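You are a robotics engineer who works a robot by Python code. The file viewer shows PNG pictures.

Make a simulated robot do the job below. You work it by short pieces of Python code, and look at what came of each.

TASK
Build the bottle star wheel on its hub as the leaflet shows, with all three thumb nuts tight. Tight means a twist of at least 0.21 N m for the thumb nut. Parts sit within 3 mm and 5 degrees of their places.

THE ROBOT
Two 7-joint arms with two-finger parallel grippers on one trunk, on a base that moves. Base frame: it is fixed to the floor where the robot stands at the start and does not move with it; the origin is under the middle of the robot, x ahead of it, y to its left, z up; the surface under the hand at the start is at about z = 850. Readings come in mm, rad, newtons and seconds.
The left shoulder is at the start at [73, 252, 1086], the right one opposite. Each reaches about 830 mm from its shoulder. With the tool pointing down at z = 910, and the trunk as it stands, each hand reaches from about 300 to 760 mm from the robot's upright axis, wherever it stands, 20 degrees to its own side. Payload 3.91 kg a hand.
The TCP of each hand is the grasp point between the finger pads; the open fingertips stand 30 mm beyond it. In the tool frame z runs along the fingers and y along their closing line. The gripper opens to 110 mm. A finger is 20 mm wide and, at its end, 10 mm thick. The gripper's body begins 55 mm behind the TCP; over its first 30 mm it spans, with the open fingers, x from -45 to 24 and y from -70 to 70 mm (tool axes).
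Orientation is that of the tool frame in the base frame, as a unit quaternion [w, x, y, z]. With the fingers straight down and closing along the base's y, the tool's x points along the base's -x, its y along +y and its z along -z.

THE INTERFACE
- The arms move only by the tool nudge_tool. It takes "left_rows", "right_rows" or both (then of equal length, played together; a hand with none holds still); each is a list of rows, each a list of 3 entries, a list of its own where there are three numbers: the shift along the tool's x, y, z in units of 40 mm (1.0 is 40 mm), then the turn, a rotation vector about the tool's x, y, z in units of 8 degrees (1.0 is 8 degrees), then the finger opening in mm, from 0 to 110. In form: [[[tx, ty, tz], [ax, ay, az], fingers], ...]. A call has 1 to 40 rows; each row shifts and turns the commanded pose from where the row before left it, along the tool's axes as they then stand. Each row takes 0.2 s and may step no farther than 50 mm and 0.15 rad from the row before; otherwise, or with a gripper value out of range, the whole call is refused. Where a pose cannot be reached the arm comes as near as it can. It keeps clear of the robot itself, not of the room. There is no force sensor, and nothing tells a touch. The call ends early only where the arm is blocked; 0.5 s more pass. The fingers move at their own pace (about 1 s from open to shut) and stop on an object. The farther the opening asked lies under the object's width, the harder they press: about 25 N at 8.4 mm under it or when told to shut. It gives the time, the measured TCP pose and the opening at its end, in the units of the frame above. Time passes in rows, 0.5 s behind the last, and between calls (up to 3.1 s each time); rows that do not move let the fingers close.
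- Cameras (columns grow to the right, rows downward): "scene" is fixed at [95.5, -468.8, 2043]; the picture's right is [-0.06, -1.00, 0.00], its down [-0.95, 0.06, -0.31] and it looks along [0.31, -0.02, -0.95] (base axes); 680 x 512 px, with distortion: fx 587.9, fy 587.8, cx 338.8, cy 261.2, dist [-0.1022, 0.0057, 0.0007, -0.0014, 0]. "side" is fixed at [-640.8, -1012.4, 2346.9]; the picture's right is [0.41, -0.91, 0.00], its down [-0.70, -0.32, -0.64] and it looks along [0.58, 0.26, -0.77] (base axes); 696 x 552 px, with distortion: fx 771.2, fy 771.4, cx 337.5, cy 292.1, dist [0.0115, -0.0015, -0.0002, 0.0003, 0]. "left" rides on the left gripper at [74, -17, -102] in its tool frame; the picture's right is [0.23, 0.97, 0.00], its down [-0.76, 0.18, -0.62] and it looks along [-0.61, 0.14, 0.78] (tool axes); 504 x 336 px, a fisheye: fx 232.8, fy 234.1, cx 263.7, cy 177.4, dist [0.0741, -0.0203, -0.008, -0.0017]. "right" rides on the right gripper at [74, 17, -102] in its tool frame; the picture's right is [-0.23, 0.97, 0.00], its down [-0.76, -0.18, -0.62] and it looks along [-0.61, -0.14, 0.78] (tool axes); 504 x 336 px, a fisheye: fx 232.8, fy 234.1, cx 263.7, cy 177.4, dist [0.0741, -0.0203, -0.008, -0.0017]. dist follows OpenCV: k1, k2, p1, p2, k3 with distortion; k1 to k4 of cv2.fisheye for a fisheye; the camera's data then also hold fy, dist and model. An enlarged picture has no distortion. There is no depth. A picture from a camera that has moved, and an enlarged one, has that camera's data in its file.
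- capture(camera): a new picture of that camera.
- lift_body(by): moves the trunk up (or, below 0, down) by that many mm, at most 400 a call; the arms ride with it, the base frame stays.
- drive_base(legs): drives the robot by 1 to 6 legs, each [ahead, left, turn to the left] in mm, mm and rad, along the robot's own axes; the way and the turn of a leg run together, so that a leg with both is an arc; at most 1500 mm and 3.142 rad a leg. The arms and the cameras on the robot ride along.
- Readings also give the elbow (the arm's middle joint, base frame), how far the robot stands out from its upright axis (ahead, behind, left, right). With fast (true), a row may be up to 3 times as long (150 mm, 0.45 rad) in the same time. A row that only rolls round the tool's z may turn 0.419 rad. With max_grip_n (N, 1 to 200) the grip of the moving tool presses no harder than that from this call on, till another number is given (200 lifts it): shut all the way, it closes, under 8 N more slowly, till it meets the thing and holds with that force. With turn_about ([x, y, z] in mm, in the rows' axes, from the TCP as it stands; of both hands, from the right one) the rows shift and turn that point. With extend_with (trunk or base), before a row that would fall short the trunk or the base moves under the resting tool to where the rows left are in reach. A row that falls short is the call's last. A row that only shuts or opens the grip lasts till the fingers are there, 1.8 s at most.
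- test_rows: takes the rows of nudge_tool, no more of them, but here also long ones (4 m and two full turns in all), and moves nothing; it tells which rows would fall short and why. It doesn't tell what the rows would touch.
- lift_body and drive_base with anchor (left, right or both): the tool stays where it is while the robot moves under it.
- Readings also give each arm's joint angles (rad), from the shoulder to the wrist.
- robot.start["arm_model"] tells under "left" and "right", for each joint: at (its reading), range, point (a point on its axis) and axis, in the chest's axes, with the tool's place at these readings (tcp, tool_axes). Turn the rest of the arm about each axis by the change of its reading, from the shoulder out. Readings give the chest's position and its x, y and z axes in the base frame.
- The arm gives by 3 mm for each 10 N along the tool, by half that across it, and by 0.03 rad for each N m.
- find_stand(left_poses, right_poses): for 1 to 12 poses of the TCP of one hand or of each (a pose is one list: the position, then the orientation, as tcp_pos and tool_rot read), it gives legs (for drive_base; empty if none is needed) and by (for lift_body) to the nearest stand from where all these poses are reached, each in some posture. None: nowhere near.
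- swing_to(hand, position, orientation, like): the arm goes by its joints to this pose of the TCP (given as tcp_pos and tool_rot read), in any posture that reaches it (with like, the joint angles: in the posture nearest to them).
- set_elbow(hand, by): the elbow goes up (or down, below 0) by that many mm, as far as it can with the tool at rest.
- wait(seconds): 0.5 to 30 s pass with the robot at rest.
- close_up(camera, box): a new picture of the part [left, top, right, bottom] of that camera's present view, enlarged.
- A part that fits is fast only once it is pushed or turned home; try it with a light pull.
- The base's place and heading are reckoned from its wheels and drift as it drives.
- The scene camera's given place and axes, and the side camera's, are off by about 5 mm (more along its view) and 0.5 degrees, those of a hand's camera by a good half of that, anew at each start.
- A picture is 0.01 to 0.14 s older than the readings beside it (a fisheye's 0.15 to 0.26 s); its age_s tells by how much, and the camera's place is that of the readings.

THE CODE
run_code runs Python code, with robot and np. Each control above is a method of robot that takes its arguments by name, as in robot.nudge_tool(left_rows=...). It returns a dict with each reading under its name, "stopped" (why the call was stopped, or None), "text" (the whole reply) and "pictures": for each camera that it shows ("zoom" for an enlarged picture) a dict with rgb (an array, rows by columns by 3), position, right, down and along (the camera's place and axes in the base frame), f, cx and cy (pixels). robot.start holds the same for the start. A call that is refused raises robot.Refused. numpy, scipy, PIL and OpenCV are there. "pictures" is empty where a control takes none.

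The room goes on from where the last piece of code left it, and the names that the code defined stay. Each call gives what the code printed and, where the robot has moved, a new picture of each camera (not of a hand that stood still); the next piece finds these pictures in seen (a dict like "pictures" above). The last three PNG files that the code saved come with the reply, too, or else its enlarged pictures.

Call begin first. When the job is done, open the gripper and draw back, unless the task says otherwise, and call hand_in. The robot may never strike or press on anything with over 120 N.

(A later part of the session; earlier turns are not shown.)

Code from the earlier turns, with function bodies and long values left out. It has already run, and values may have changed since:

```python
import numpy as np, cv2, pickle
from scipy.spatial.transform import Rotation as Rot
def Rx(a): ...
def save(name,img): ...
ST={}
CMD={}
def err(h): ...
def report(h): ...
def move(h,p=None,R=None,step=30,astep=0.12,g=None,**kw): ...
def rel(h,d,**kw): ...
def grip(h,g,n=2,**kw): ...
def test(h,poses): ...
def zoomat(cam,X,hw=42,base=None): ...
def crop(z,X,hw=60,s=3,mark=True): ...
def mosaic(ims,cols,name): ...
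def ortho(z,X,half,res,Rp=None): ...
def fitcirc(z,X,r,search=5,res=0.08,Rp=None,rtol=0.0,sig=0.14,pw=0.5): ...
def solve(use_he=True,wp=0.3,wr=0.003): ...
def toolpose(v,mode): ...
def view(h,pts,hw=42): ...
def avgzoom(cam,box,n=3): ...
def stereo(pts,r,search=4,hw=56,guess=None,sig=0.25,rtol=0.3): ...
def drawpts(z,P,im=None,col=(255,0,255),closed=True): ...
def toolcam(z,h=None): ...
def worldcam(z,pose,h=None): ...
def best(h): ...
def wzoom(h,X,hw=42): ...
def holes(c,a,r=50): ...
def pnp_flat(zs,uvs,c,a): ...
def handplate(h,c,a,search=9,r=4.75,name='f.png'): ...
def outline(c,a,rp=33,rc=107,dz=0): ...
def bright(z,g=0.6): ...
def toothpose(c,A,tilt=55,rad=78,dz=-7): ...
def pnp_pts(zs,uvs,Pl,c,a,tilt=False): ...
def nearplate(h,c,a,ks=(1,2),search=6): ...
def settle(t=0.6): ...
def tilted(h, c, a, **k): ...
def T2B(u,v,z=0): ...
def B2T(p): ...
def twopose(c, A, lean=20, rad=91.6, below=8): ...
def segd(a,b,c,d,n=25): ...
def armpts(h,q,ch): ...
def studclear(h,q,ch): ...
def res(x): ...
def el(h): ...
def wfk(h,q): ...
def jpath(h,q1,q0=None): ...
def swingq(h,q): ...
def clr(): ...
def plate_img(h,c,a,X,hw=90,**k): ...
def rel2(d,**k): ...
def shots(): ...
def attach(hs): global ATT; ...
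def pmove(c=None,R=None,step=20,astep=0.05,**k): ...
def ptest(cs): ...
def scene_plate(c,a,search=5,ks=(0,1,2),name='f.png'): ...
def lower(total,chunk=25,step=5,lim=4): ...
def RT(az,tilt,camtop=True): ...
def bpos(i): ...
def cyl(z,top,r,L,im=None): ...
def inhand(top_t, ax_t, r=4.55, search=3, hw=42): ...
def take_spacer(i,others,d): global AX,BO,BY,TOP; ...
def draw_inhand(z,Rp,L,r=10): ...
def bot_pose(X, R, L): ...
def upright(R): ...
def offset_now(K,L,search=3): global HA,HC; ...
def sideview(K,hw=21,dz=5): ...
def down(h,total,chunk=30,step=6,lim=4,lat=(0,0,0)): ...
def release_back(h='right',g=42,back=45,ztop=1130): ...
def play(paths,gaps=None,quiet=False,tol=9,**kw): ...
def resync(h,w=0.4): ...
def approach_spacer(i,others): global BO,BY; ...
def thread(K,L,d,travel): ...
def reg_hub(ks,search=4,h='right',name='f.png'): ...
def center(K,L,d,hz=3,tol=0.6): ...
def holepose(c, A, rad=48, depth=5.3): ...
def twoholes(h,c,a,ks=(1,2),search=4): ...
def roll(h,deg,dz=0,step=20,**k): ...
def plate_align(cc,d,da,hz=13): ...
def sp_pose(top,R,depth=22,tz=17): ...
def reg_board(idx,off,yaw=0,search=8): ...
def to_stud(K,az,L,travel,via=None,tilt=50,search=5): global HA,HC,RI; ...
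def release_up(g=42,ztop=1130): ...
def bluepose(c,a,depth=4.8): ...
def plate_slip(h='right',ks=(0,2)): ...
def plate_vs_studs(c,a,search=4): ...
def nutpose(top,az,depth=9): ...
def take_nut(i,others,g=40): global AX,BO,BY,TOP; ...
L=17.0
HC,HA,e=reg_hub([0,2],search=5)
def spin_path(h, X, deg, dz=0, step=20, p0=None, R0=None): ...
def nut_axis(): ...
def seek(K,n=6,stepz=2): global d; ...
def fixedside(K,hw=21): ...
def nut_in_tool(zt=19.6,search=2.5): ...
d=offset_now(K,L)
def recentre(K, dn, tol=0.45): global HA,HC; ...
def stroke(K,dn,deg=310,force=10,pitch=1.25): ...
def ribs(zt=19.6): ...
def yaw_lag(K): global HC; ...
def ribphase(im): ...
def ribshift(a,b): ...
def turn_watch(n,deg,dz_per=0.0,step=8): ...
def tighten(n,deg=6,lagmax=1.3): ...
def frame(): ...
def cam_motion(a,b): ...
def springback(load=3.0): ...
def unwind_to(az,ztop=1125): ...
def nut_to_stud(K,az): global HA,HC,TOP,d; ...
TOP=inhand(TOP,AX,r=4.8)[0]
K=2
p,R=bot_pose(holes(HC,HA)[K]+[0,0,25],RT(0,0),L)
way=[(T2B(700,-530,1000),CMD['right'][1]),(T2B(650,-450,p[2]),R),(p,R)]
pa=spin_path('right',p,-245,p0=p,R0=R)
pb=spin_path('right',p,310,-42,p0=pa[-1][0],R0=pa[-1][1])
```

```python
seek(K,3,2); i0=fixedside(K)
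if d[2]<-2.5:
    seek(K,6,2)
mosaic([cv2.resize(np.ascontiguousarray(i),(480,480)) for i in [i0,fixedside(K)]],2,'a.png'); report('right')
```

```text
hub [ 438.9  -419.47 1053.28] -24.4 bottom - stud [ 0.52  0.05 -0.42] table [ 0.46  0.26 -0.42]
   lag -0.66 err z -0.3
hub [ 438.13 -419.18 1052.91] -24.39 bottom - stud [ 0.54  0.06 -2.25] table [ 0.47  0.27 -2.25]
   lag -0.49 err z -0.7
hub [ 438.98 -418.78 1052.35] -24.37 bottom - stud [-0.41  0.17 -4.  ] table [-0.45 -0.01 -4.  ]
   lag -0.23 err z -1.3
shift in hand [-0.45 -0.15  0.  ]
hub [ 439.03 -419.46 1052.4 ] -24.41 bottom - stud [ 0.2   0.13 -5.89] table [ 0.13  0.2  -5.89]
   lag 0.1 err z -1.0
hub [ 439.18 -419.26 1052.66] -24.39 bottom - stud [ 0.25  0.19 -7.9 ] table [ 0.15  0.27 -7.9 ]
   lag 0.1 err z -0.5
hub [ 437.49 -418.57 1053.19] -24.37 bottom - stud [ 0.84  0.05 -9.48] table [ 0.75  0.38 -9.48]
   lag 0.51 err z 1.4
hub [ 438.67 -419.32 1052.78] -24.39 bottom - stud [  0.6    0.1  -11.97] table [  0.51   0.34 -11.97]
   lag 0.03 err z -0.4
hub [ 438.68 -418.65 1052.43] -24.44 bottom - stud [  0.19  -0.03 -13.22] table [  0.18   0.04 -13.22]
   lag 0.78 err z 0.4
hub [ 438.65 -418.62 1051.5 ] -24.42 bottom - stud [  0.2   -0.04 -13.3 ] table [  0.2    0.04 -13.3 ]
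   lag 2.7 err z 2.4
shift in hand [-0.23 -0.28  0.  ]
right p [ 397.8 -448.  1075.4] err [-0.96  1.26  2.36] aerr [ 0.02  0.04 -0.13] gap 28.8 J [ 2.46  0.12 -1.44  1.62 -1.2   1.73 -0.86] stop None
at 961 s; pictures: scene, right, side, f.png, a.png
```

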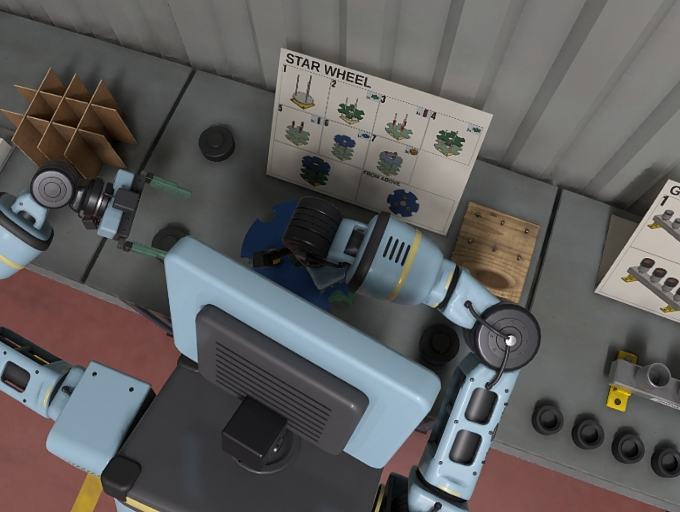

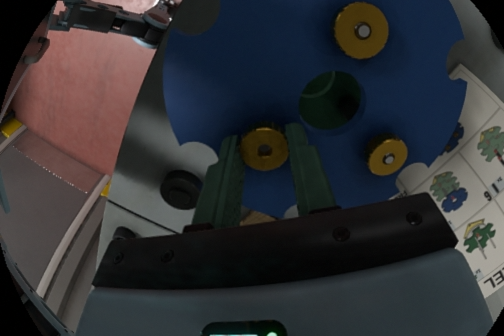

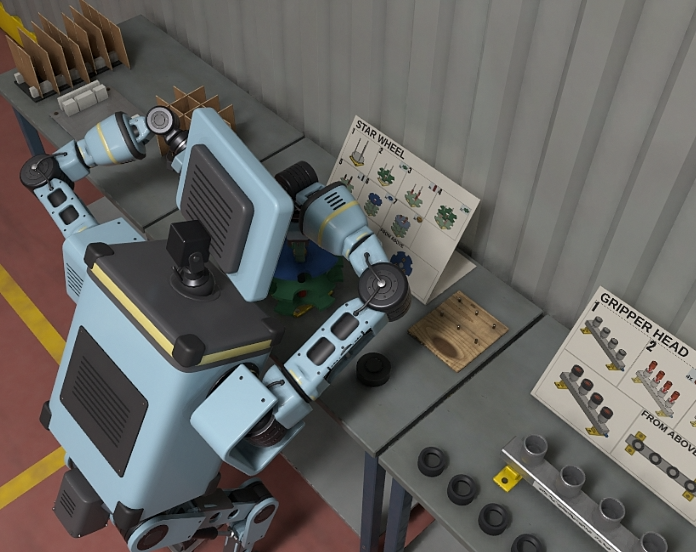

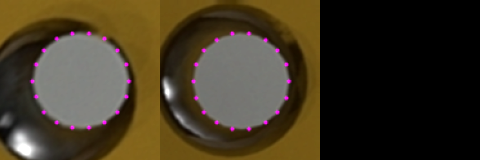

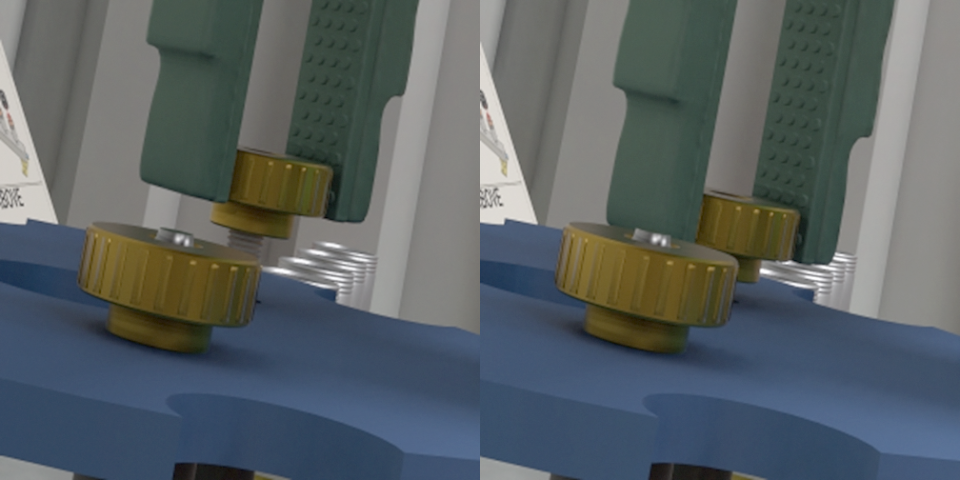

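```python
TOP=inhand(TOP,AX,r=4.8)[0]; print(TOP)
rel('right',[0,0,2.0],step=1,quiet=True)
play({'right':spin_path('right',nut_axis(),-110,0,step=12)}); settle()
rel('right',[0,0,-1.4],step=1,quiet=True); settle(); report('right'); ims=[fixedside(K)]
play({'right':spin_path('right',nut_axis(),310,-0.6,step=12)}); settle(); report('right'); ims.append(fixedside(K))
z0=ST['right_tcp_pos'][2] if 'right_tcp_pos' in ST else None; e0=err('right')[0][2]
rel('right',[0,0,e0+2.0],step=1,quiet=True); settle(); report('right'); ez=err('right')[0][2]; ims.append(fixedside(K))
rel('right',[0,0,-2.0],step=1,quiet=True); settle(); report('right')
mosaic([cv2.resize(np.ascontiguousarray(i),(480,480)) for i in ims],3,'a.png')
```

```text
[ 0.54  0.1  19.01]
right p [ 399.6 -446.6 1075.7] err [0.49 1.85 0.66] aerr [0.06 0.05 0.3 ] gap 29.4 J [ 2.41  0.11 -1.36  1.61 -1.25  1.79 -2.77] stop None
right p [ 399.5 -446.6 1075.7] err [0.39 1.85 2.06] aerr [0.02 0.16 0.3 ] gap 29.1 J [ 2.41  0.11 -1.36  1.61 -1.25  1.79 -2.77] stop None
right p [ 397.7 -446.8 1074.4] err [-1.02  1.4   1.36] aerr [ 0.29 -0.02 -0.06] gap 29.1 J [ 2.71  0.12 -1.71  1.62 -0.97  1.49  2.51] stop None
right p [ 397.7 -446.8 1074.4] err [-1.02  1.4   1.36] aerr [ 0.29 -0.02 -0.06] gap 29.1 J [ 2.71  0.12 -1.71  1.62 -0.97  1.49  2.51] stop None
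right p [ 397.7 -446.7 1074.4] err [-1.02  1.5  -2.  ] aerr [ 0.04  0.06 -0.06] gap 29.1 J [ 2.71  0.12 -1.71  1.62 -0.97  1.5   2.51] stop None
right p [ 397.7 -446.8 1074.4] err [-1.02  1.4   0.  ] aerr [ 0.04  0.06 -0.06] gap 29.1 J [ 2.71  0.12 -1.71  1.62 -0.97  1.49  2.51] stop None
at 975 s; pictures: scene, right, side, a.png
```

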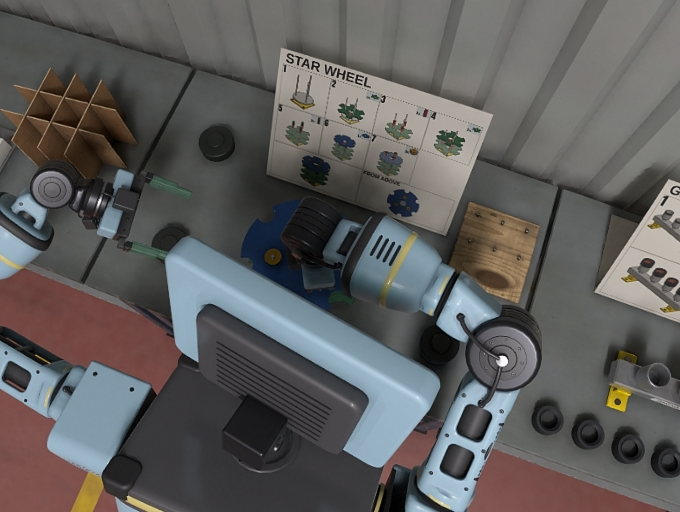

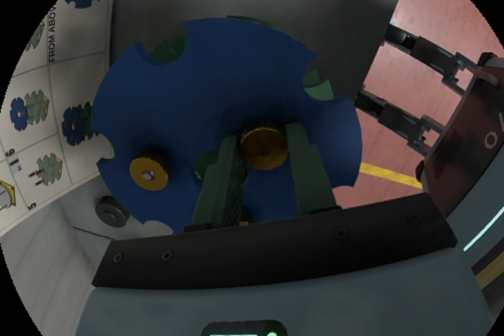

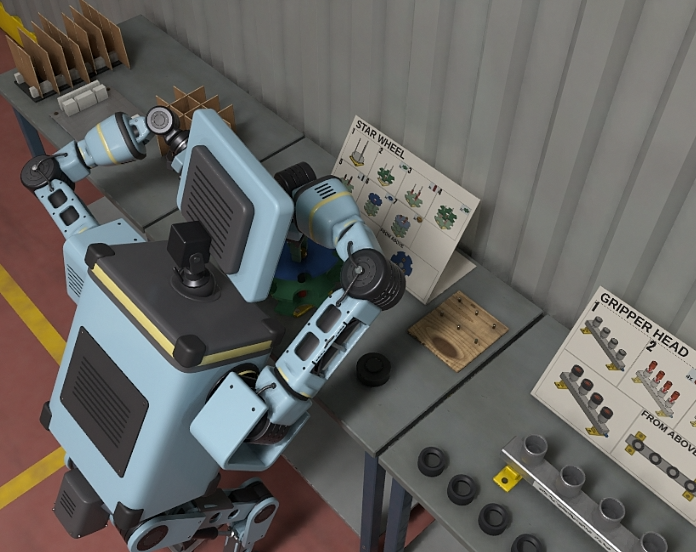

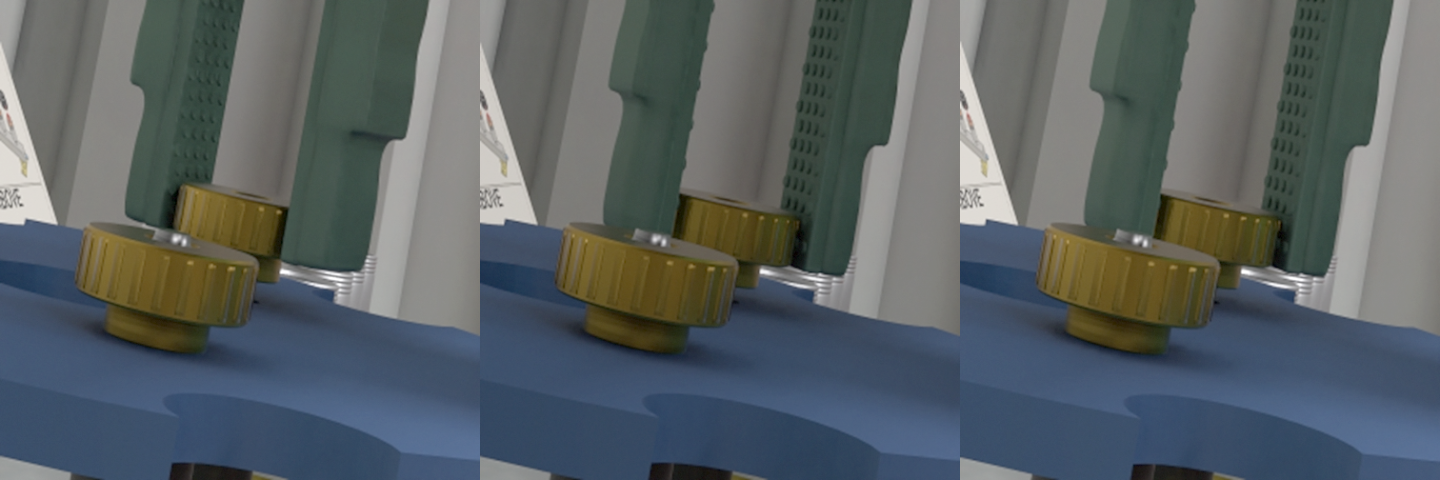

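```python
grip('right',40,n=3,quiet=True,max_grip_n=200)
play({'right':spin_path('right',CMD['right'][0],-200,0,step=22)}); settle(); resync('right',1.0)
def stroke2(K,dn,force=10,pitch=1.25):
    d=recentre(K,dn); print('centre',d,'nut in tool',nut_in_tool()[0],end=' ')
    play({'right':spin_path('right',CMD['right'][0],-110,0,step=22)},quiet=True); settle()
    print('->',nut_in_tool()[0],err('right')[0])
    grip('right',0,n=3,quiet=True,max_grip_n=force); g0=ST['right_finger_gap']
    play({'right':spin_path('right',CMD['right'][0],310,-pitch*310/360,step=14)},quiet=True); settle()
    e1=err('right'); g1=ST['right_finger_gap']; im=fixedside(K)
    grip('right',40,n=3,quiet=True,max_grip_n=200)
    play({'right':spin_path('right',CMD['right'][0],-200,0,step=22)},quiet=True); settle()
    print('gap',g0,g1,'err',*e1); return im
ims=[stroke2(K,dn) for dn in (-13.4,-14.6)]
mosaic([cv2.resize(np.ascontiguousarray(i),(480,480)) for i in ims],2,'a.png')
```

```text
right p [ 398.3 -447.3 1073.8] err [-0.42  0.9  -0.6 ] aerr [-0.04  0.36  0.38] gap 39.9 J [ 2.42  0.12 -1.4   1.62 -1.24  1.76 -0.86] stop None
centre [ 0.47  0.4  -0.89] nut in tool [ 0.82  0.82 19.6 ] -> [-0.44 -0.51 19.6 ] [ 0.52 -0.09 -0.01]
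gap 29.6 29.7 err [ 0.32 -1.59  1.07] [-0.06 -0.07 -0.36]
centre [-0.01 -0.68  0.16] nut in tool [-0.63 -0.2  19.6 ] -> [ 0.33  0.68 19.6 ] [1.66 0.39 1.76]
gap 29.5 27.7 err [1.06 0.09 3.14] [-0.06 -0.23 -0.36]
at 1011 s; pictures: scene, right, side, f.png, a.png
```

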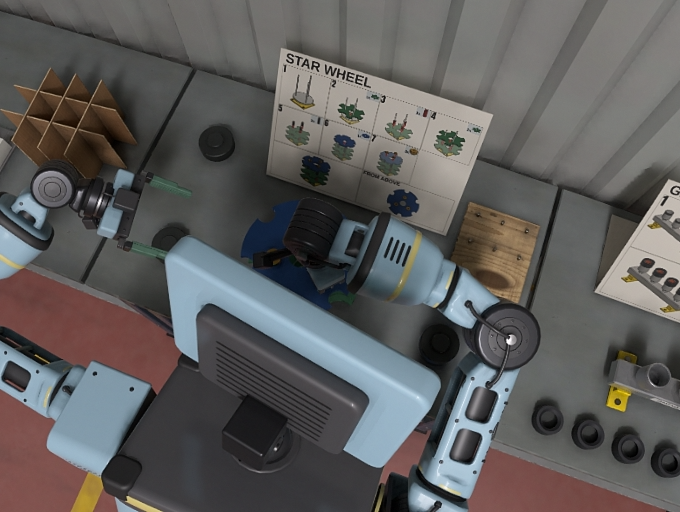

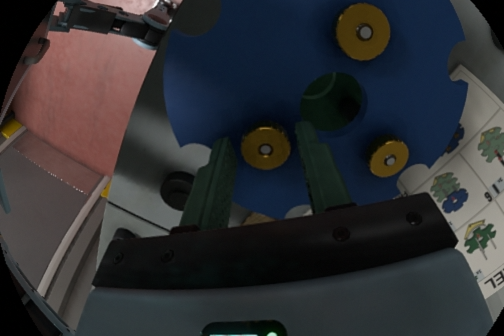

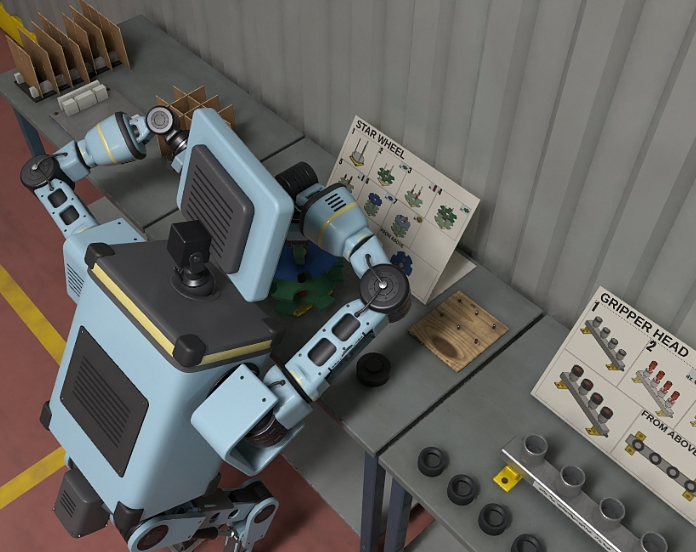

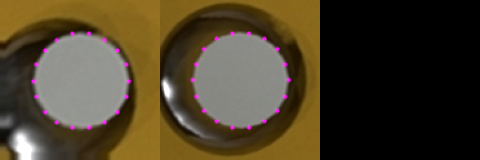

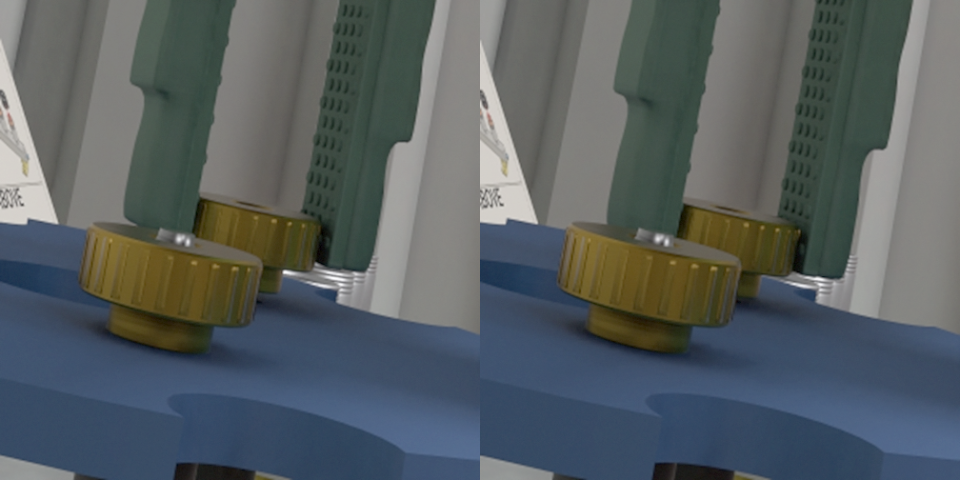

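```python
resync('right',1.0)
ims=[stroke2(K,-15.8)]
resync('right',1.0); print(recentre(K,-17.1))
play({'right':spin_path('right',CMD['right'][0],-110,0,step=22)},quiet=True); settle(); print(nut_in_tool()[0])
grip('right',0,n=3,quiet=True,max_grip_n=10); settle(); report('right'); tot=0
for j in range(14):
    o=turn_watch(1,21,0.05); tot+=21
    if abs(o[0])>1.9 or ST['right_joint angles'][6]>2.2: break
ims.append(fixedside(K)); print(tot)
mosaic([cv2.resize(np.ascontiguousarray(i),(480,480)) for i in ims],2,'a.png')
```

```text
centre [-0.    0.01 -0.38] nut in tool [ 0.06  0.1  19.6 ] -> [ 0.84  1.06 19.6 ] [-0.54 -0.2   1.1 ]
gap 28.3 27.8 err [-1.34  1.2   1.17] [ 0.   -0.19  0.15]
[-0.33  0.02 -0.42]
[ 0.12  0.41 19.6 ]
right p [ 398.8 -448.  1072. ] err [ 1.61 -0.55  1.23] aerr [-0.29  0.12 -0.44] gap 28.3 J [ 2.37  0.11 -1.34  1.62 -1.28  1.81 -2.75] stop None
21 rib shift 1.75 aerr z -0.43 gap 28.0 [ 0.58  0.09 19.6 ] q7 -2.4
21 rib shift 2.0 aerr z -0.2 gap 27.6 [ 0.43  0.12 19.6 ] q7 -2.042
42
at 1034 s; pictures: scene, right, side, f.png, b.png, a.png
```

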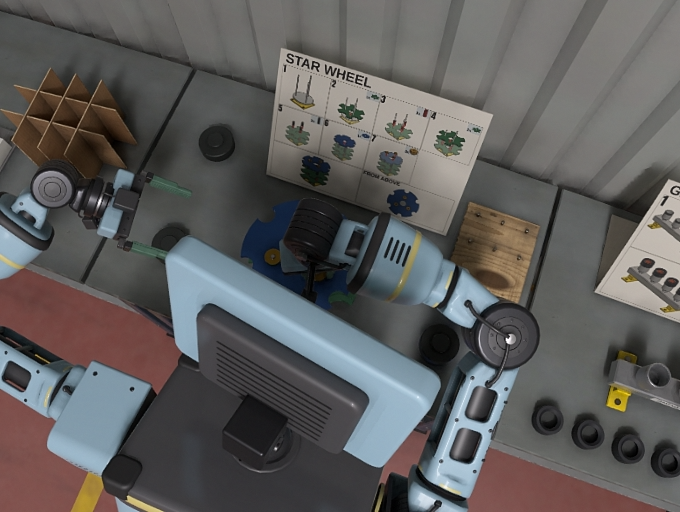

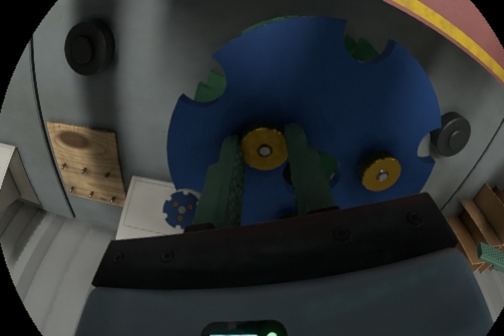

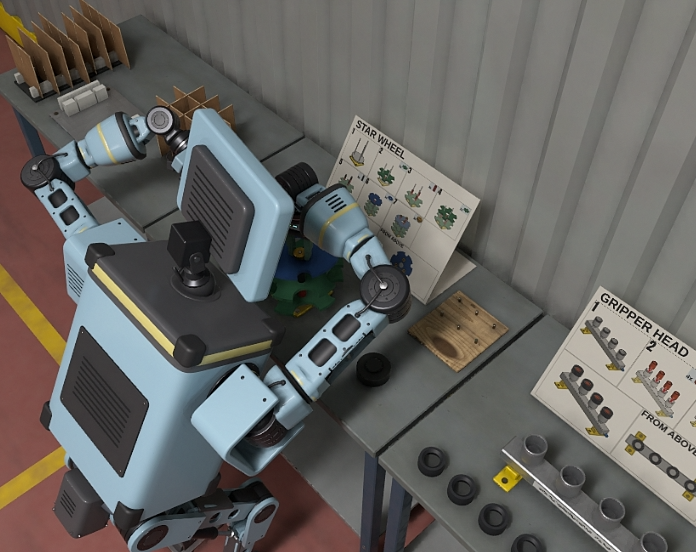

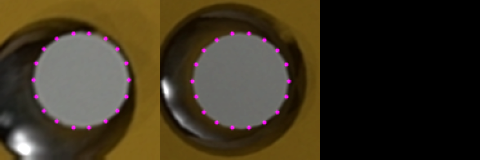

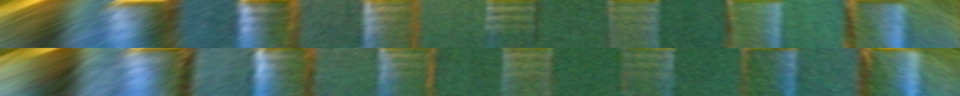

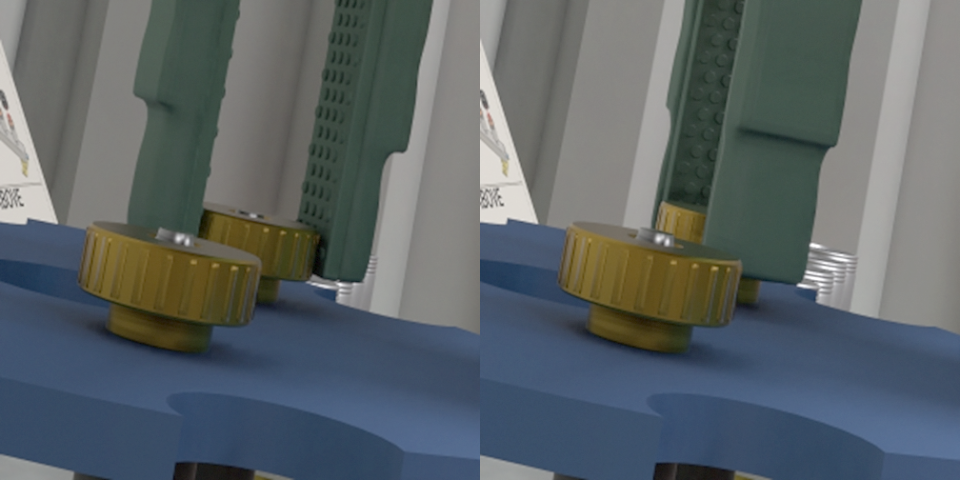

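```python
for j in range(12):
    o=turn_watch(1,21,0.05); tot+=21
    if o[0]<-1.9 or o[0]>4 or ST['right_joint angles'][6]>2.2: break
print(tot); report('right'); save('a.png',fixedside(K))
```

```text
21 rib shift 1.0 aerr z -0.49 gap 27.4 [ 0.62  0.12 19.6 ] q7 -1.686
21 rib shift 0.5 aerr z -0.37 gap 27.4 [ 0.61  0.07 19.6 ] q7 -1.333
21 rib shift -0.25 aerr z -0.42 gap 27.4 [ 0.58  0.12 19.6 ] q7 -0.984
21 rib shift -0.25 aerr z -0.47 gap 27.4 [ 0.47  0.12 19.6 ] q7 -0.634
21 rib shift 0.0 aerr z 0.0 gap 27.4 [ 0.51  0.19 19.6 ] q7 -0.298
21 rib shift 0.5 aerr z -0.45 gap 27.4 [ 0.8   0.11 19.6 ] q7 0.042
21 rib shift 0.0 aerr z -0.47 gap 27.4 [ 0.87  0.13 19.6 ] q7 0.407
21 rib shift -0.5 aerr z -0.25 gap 27.4 [ 0.85  0.2  19.6 ] q7 0.771
21 rib shift -1.0 aerr z -0.15 gap 27.8 [ 1.07  0.46 19.6 ] q7 1.14
21 rib shift 2.5 aerr z -0.04 gap 27.8 [ 1.63 -0.02 19.6 ] q7 1.499
21 rib shift -5.25 aerr z -0.16 gap 28.0 [ 1.    0.65 19.6 ] q7 1.869
273
right p [ 399.  -448.8 1073. ] err [ 1.81 -1.35  2.88] aerr [-0.24  0.27 -0.16] gap 28.0 J [ 2.68  0.12 -1.7   1.62 -1.    1.51  1.87] stop None
at 1051 s; pictures: scene, right, side, b.png, a.png
```

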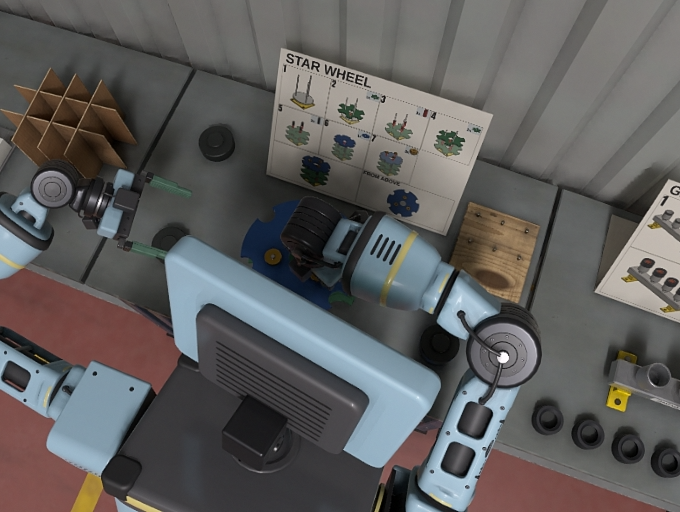

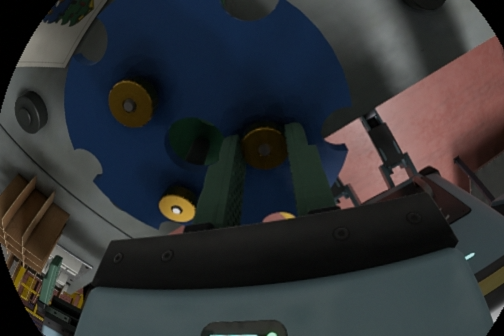

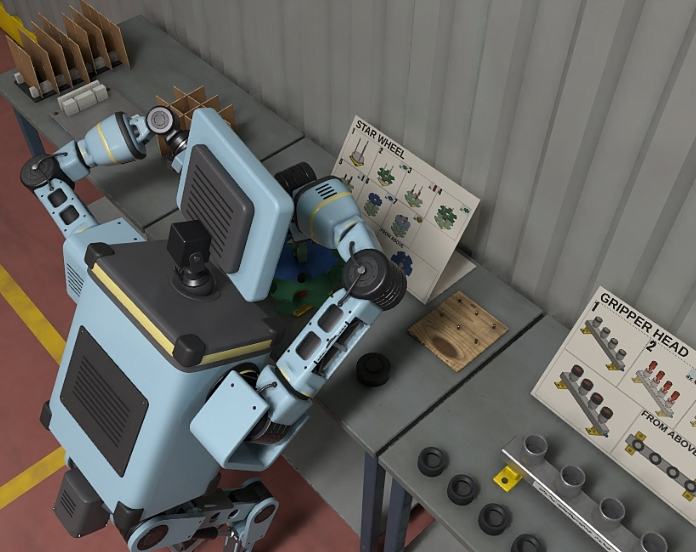

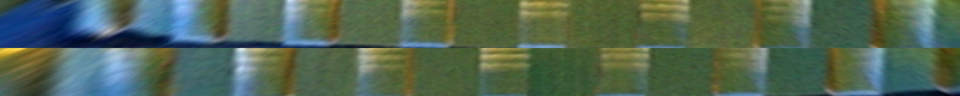

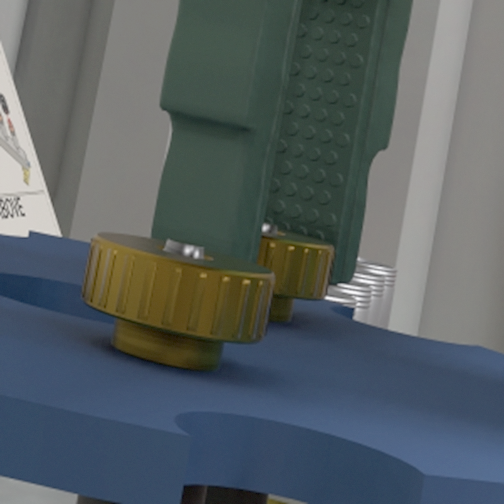

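```python
grip('right',40,n=3,quiet=True,max_grip_n=200)
play({'right':spin_path('right',CMD['right'][0],-(273-110),0,step=22)}); settle(); resync('right',1.0)
print(recentre(K,-17.6)); report('right')
grip('right',0,n=3,quiet=True); settle(); report('right')
tighten(20)
report('right'); save('a.png',fixedside(K))
```

```text
right p [ 398.5 -449.2 1073. ] err [ 1.31 -1.75  2.88] aerr [-0.23  0.28 -0.16] gap 40.0 J [ 2.43  0.12 -1.4   1.63 -1.24  1.76 -0.85] stop None
[-0.29  0.01  0.94]
right p [ 398.4 -447.4 1072.3] err [-0.39  0.65  0.83] aerr [-0.  0.  0.] gap 40.0 J [ 2.42  0.12 -1.4   1.63 -1.24  1.75 -0.84] stop None
right p [ 398.1 -447.6 1072.3] err [-0.69  0.45  0.83] aerr [-0.03  0.16 -0.  ] gap 29.2 J [ 2.42  0.12 -1.4   1.63 -1.24  1.75 -0.84] stop None
6 rib shift -0.25 aerr z 0.41 gap 29.2 [-0.24  0.03] q7 -0.749
12 rib shift -1.0 aerr z 0.35 gap 29.2 [-0.32  0.16] q7 -0.646
18 rib shift -1.25 aerr z 0.34 gap 29.2 [-0.11  0.1 ] q7 -0.546
24 rib shift -6.25 aerr z 0.34 gap 29.1 [0.09 0.21] q7 -0.449
right p [ 398.1 -447.7 1072.6] err [-0.69  0.35  1.22] aerr [0.11 0.21 0.34] gap 29.1 J [ 2.48  0.13 -1.45  1.63 -1.19  1.71 -0.45] stop None
at 1065 s; pictures: scene, right, side, f.png, b.png, a.png
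```

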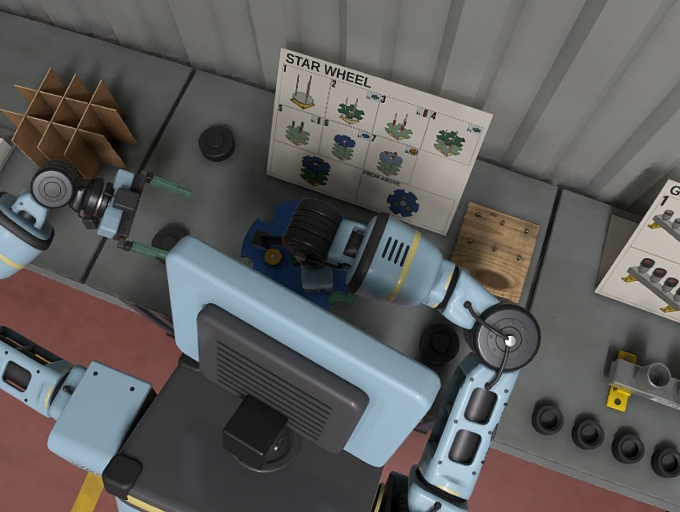

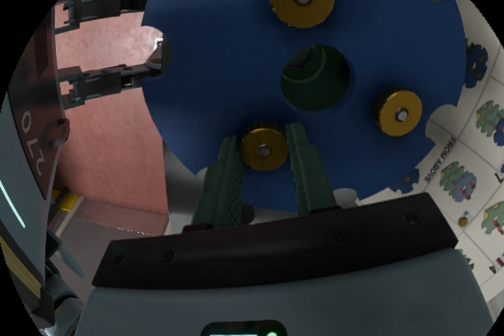

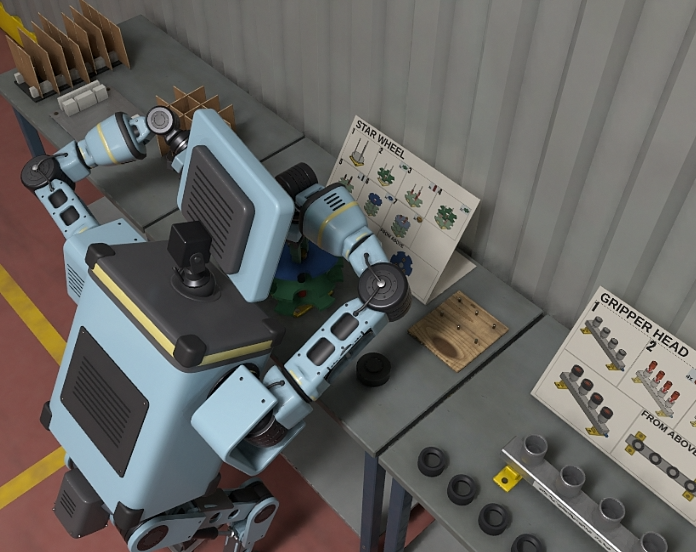

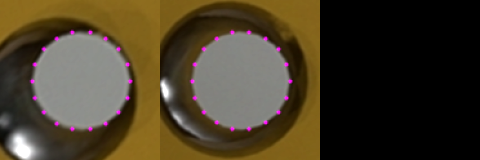

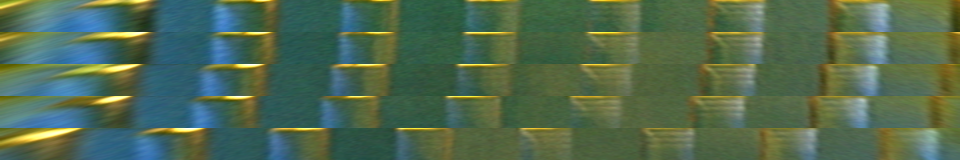

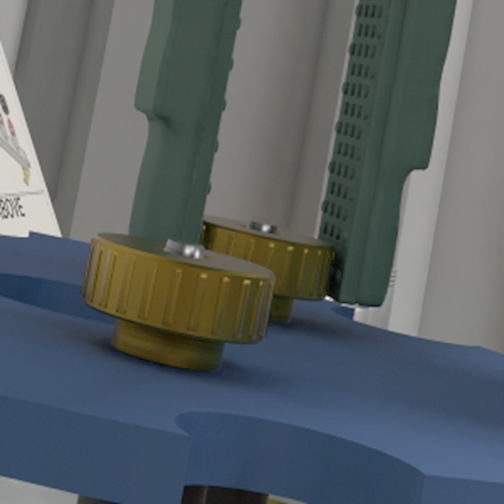

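```python
def regrip_good(maxn=5,dg=-3):
    for j in range(maxn):
        grip('right',0,n=3,quiet=True); settle(); g=ST['right_finger_gap']; print('gap',g,'T',nut_in_tool()[0])
        if g<27.9: return True
        grip('right',38,n=3,quiet=True); play({'right':spin_path('right',CMD['right'][0],dg)},quiet=True); settle()
    return False
grip('right',38,n=3,quiet=True); play({'right':spin_path('right',CMD['right'][0],-24)},quiet=True); settle(); resync('right',1.0)
print(recentre(K,-17.6))
if regrip_good():
    tighten(20); report('right')
```

```text
[-0.24 -0.51 -1.19]
gap 27.9 T [ 0.59  0.25 19.6 ]
gap 27.1 T [ 0.13  0.14 19.6 ]
6 rib shift 0.0 aerr z 0.2 gap 27.1 [0.12 0.15] q7 -0.798
12 rib shift -0.5 aerr z 0.45 gap 27.1 [-0.05  0.19] q7 -0.703
18 rib shift -0.25 aerr z 0.35 gap 27.1 [-0.04  0.28] q7 -0.6
24 rib shift -0.5 aerr z 0.42 gap 27.1 [-0.05  0.37] q7 -0.497
30 rib shift 0.0 aerr z 0.34 gap 27.1 [-0.03  0.35] q7 -0.394
36 rib shift 0.0 aerr z 0.42 gap 27.1 [-0.06  0.34] q7 -0.293
42 rib shift 0.0 aerr z 0.31 gap 27.1 [-0.05  0.36] q7 -0.192
48 rib shift 0.75 aerr z 0.33 gap 27.1 [-0.13  0.17] q7 -0.091
54 rib shift 0.25 aerr z 0.36 gap 27.1 [0.08 0.17] q7 0.012
60 rib shift 0.0 aerr z 0.4 gap 27.1 [0.1  0.17] q7 0.112
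66 rib shift 0.0 aerr z 0.35 gap 27.1 [0.12 0.16] q7 0.202
72 rib shift -0.25 aerr z 0.55 gap 27.1 [0.1  0.15] q7 0.298
78 rib shift 0.0 aerr z 0.64 gap 27.1 [0.12 0.14] q7 0.396
84 rib shift -6.25 aerr z 0.62 gap 28.2 [0.19 0.15] q7 0.496
right p [ 398.3 -446.  1070.5] err [-0.57  1.38 -0.67] aerr [-0.11  0.11  0.62] gap 28.2 J [ 2.57  0.13 -1.56  1.62 -1.11  1.62  0.5 ] stop None
at 1091 s; pictures: scene, right, side, f.png, b.png
```

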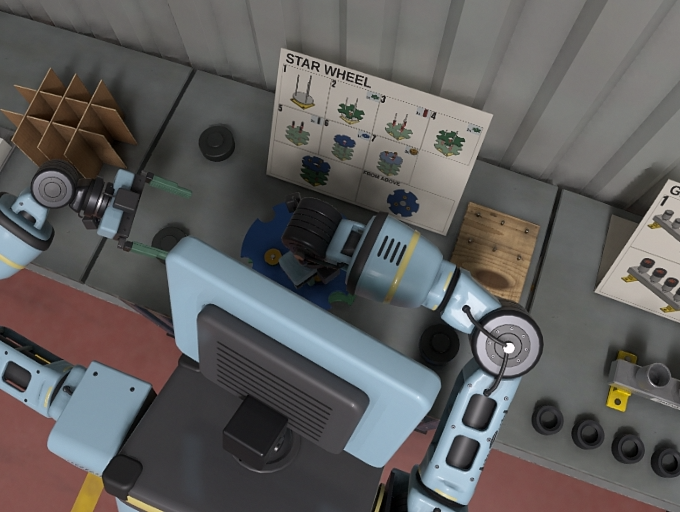

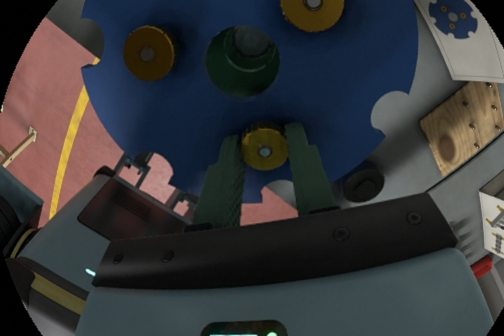

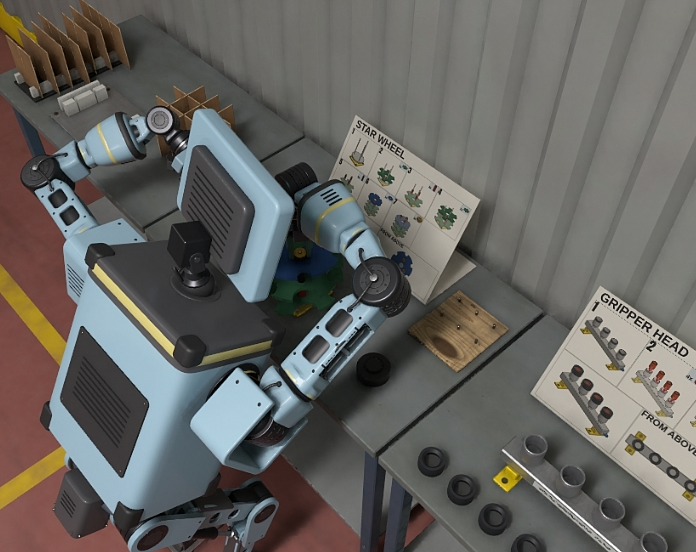

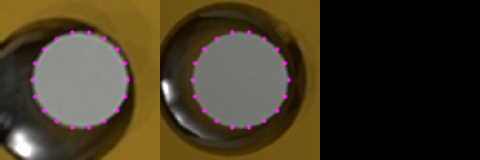

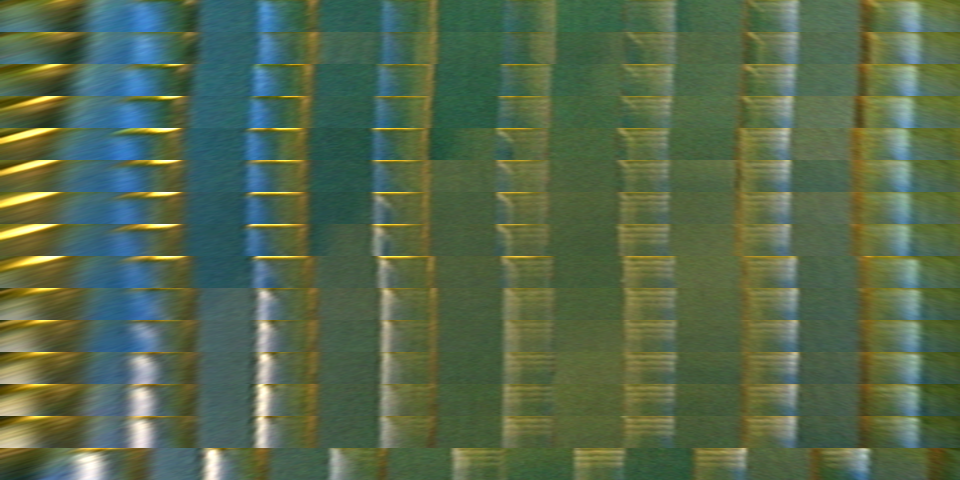

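```python
grip('right',38,n=3,quiet=True); play({'right':spin_path('right',CMD['right'][0],-7)},quiet=True); settle(); resync('right')
for l in (1.5,2.5,3.5): springback(l)
report('right'); save('a.png',fixedside(K))
```

```text
load 1.5 gap 27.1 27.1 rib shift -0.5 spring-back cw deg 0.992 -> N m 0.58 dq7 0.019 | move [-0.1  -0.61 -0.1  -0.04  0.01] 94 0.089
load 2.5 gap 27.4 27.2 rib shift -1.75 spring-back cw deg 0.485 -> N m 0.28 dq7 0.006 | move [ 0.41 -0.37  0.43  0.    0.5 ] 79 0.087
load 3.5 gap 27.4 27.6 rib shift -2.75 spring-back cw deg 1.008 -> N m 0.59 dq7 0.018 | move [-0.32 -0.52 -0.23 -0.07  0.03] 78 0.117
right p [ 397.6 -447.6 1072.8] err [-1.2  -0.45  1.7 ] aerr [ 0.12 -0.24  0.26] gap 37.3 J [ 2.55  0.13 -1.53  1.63 -1.12  1.63  0.39] stop None
at 1108 s; pictures: scene, right, side, a.png
```

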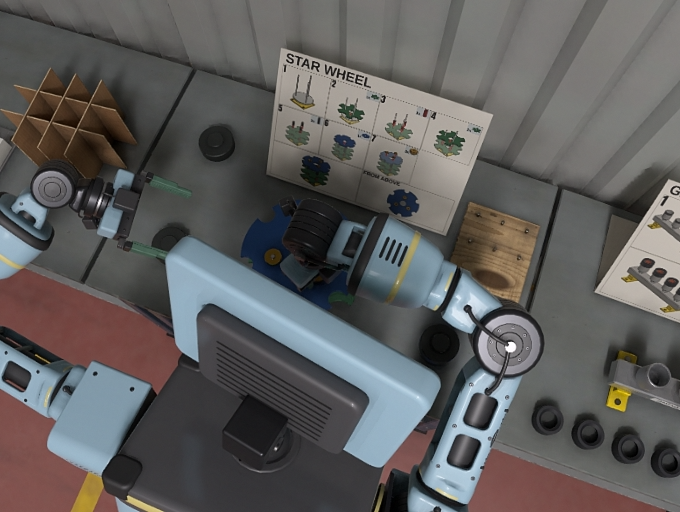

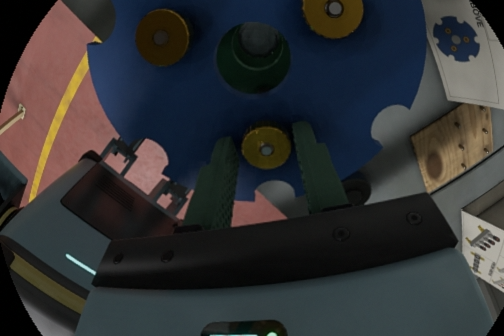

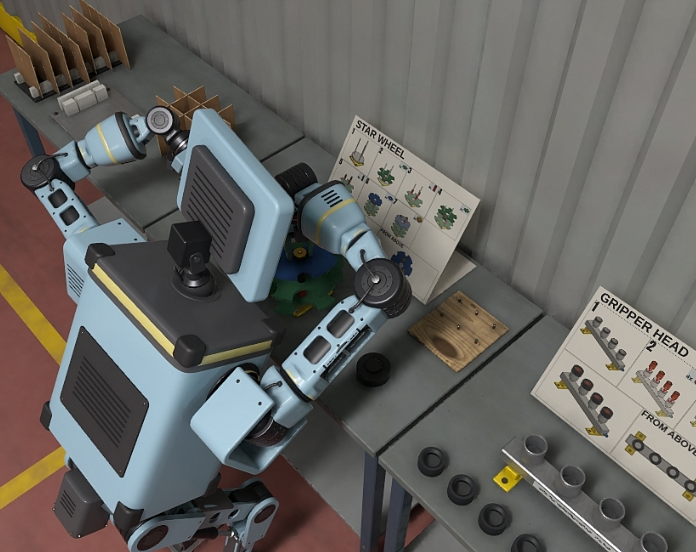

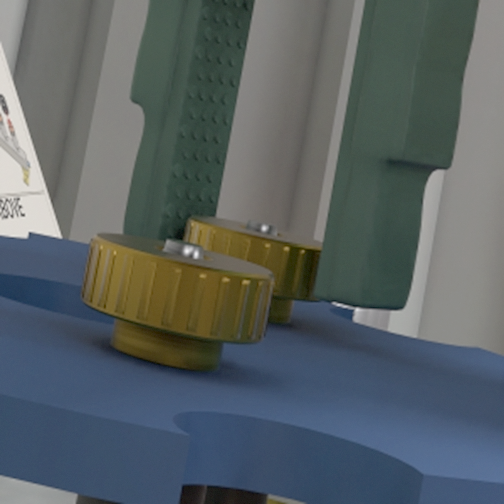

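```python
def goto_nut(K,az):
    global HC,HA
    resync('right',1.0); grip('right',42,n=2,quiet=True)
    rel('right',[0,0,30],step=8,quiet=True)
    p=holes(HC,HA)[K]+[0,0,19+30]; move('right',p,CMD['right'][1],step=20,quiet=True)
    R=CMD['right'][1]; R0=RT(0,0); cur=np.degrees(Rot.from_matrix(R@R0.T).as_rotvec()[2]); q7=np.degrees(ST['right_joint angles'][6])
    dg=(cur-az)%360
    if q7+dg>150: dg-=360
    print('cur',cur,'turn',dg)
    play({'right':spin_path('right',CMD['right'][0],dg,0,step=22)}); settle(); resync('right')
    move('right',CMD['right'][0],RT(az,0),quiet=True); settle()
    HC,HA,e=reg_hub([k for k in range(3) if k!=K],search=4); dd=holes(HC,HA)[K]+[0,0,19+30]-best('right')[0]; print(dd); assert np.linalg.norm(dd)<5
    rel('right',dd,quiet=True); rel('right',[0,0,-30],step=6,quiet=True); settle()
    print(recentre(K,-17.6)); report('right')
K=1; goto_nut(K,18)
if regrip_good():
    grip('right',38,n=3,quiet=True)
    for l in (1.5,2.5): springback(l)
save('a.png',fixedside(K))
```

```text
cur 64.14784529485412 turn 46.14784529485412
right p [ 433.6 -367.3 1099.1] err [-0.42  1.43 -1.61] aerr [-0.05  0.15 -0.39] gap 41.5 J [ 2.69 -0.14 -1.62  1.28 -0.98  1.61  1.1 ] stop None
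[ 0.1  -1.11  2.77]
[-0.13  0.22  0.38]
right p [ 434.7 -369.  1070.5] err [ 2.04 -0.11 -2.02] aerr [-0.    0.   -0.27] gap 41.5 J [ 2.65 -0.13 -1.65  1.33 -1.01  1.55  1.12] stop None
gap 27.4 T [ 0.44  0.17 19.6 ]
load 1.5 gap 27.3 27.0 rib shift 0.5 spring-back cw deg 0.004 -> N m 0.0 dq7 0.0 | move [ 0.04 -0.03 -0.    0.01  0.01] 49 0.017
load 2.5 gap 27.5 27.0 rib shift -4.0 spring-back cw deg 0.313 -> N m 0.18 dq7 0.005 | move [-0.2   0.75 -0.1  -0.01  0.03] 64 0.103
at 1131 s; pictures: scene, right, side, f.png, a.png
```

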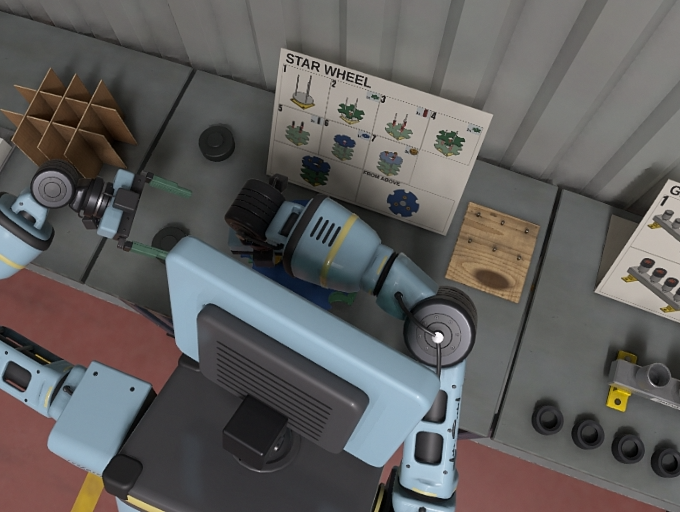

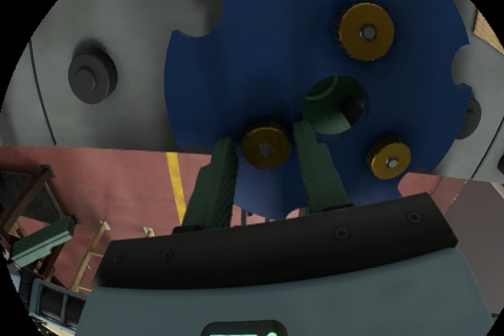

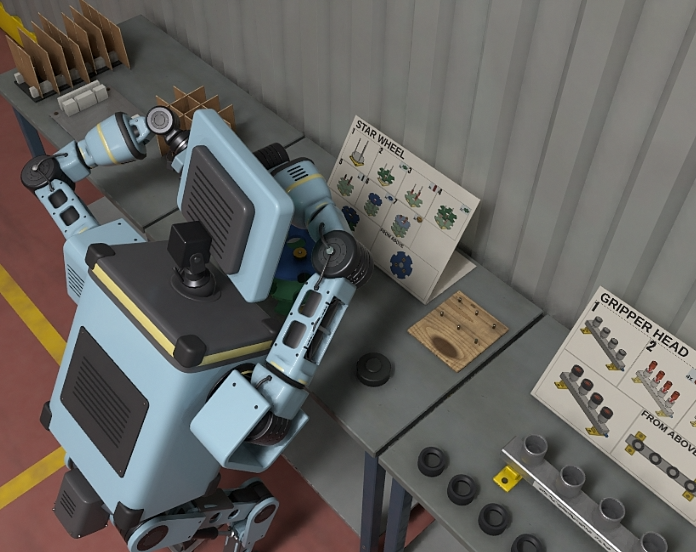

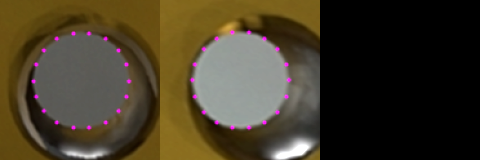

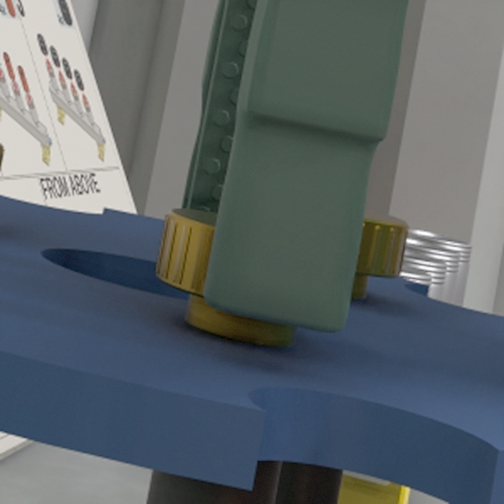

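```python
for l in (3.5,4.5,5.5): springback(l)
grip('right',0,n=3,quiet=True); settle(); print(ST['right_finger_gap'])
tighten(6,deg=3); report('right')
```

```text
load 3.5 gap 27.3 27.2 rib shift -2.75 spring-back cw deg 0.065 -> N m 0.04 dq7 0.0 | move [ 0.04 -0.24  0.82  0.03  0.06] 59 0.112
load 4.5 gap 27.1 27.1 rib shift -5.75 spring-back cw deg 0.454 -> N m 0.26 dq7 0.009 | move [-0.4  -1.05  0.01 -0.01 -0.06] 79 0.129
load 5.5 gap 27.6 27.3 rib shift -3.75 spring-back cw deg 0.911 -> N m 0.53 dq7 0.018 | move [-0.66 -2.33  0.11  0.05  0.04] 72 0.215
27.6
3 rib shift -2.75 aerr z 0.2 gap 27.1 [ 1.58 -0.09] q7 1.169
6 rib shift -2.25 aerr z 0.78 gap 27.2 [ 1.69 -0.08] q7 1.211
right p [ 433.7 -367.7 1072.5] err [1.04 1.19 0.  ] aerr [0.01 0.11 0.78] gap 27.2 J [ 2.65 -0.13 -1.65  1.33 -1.01  1.55  1.21] stop None
at 1150 s; pictures: scene, right, side, b.png
```

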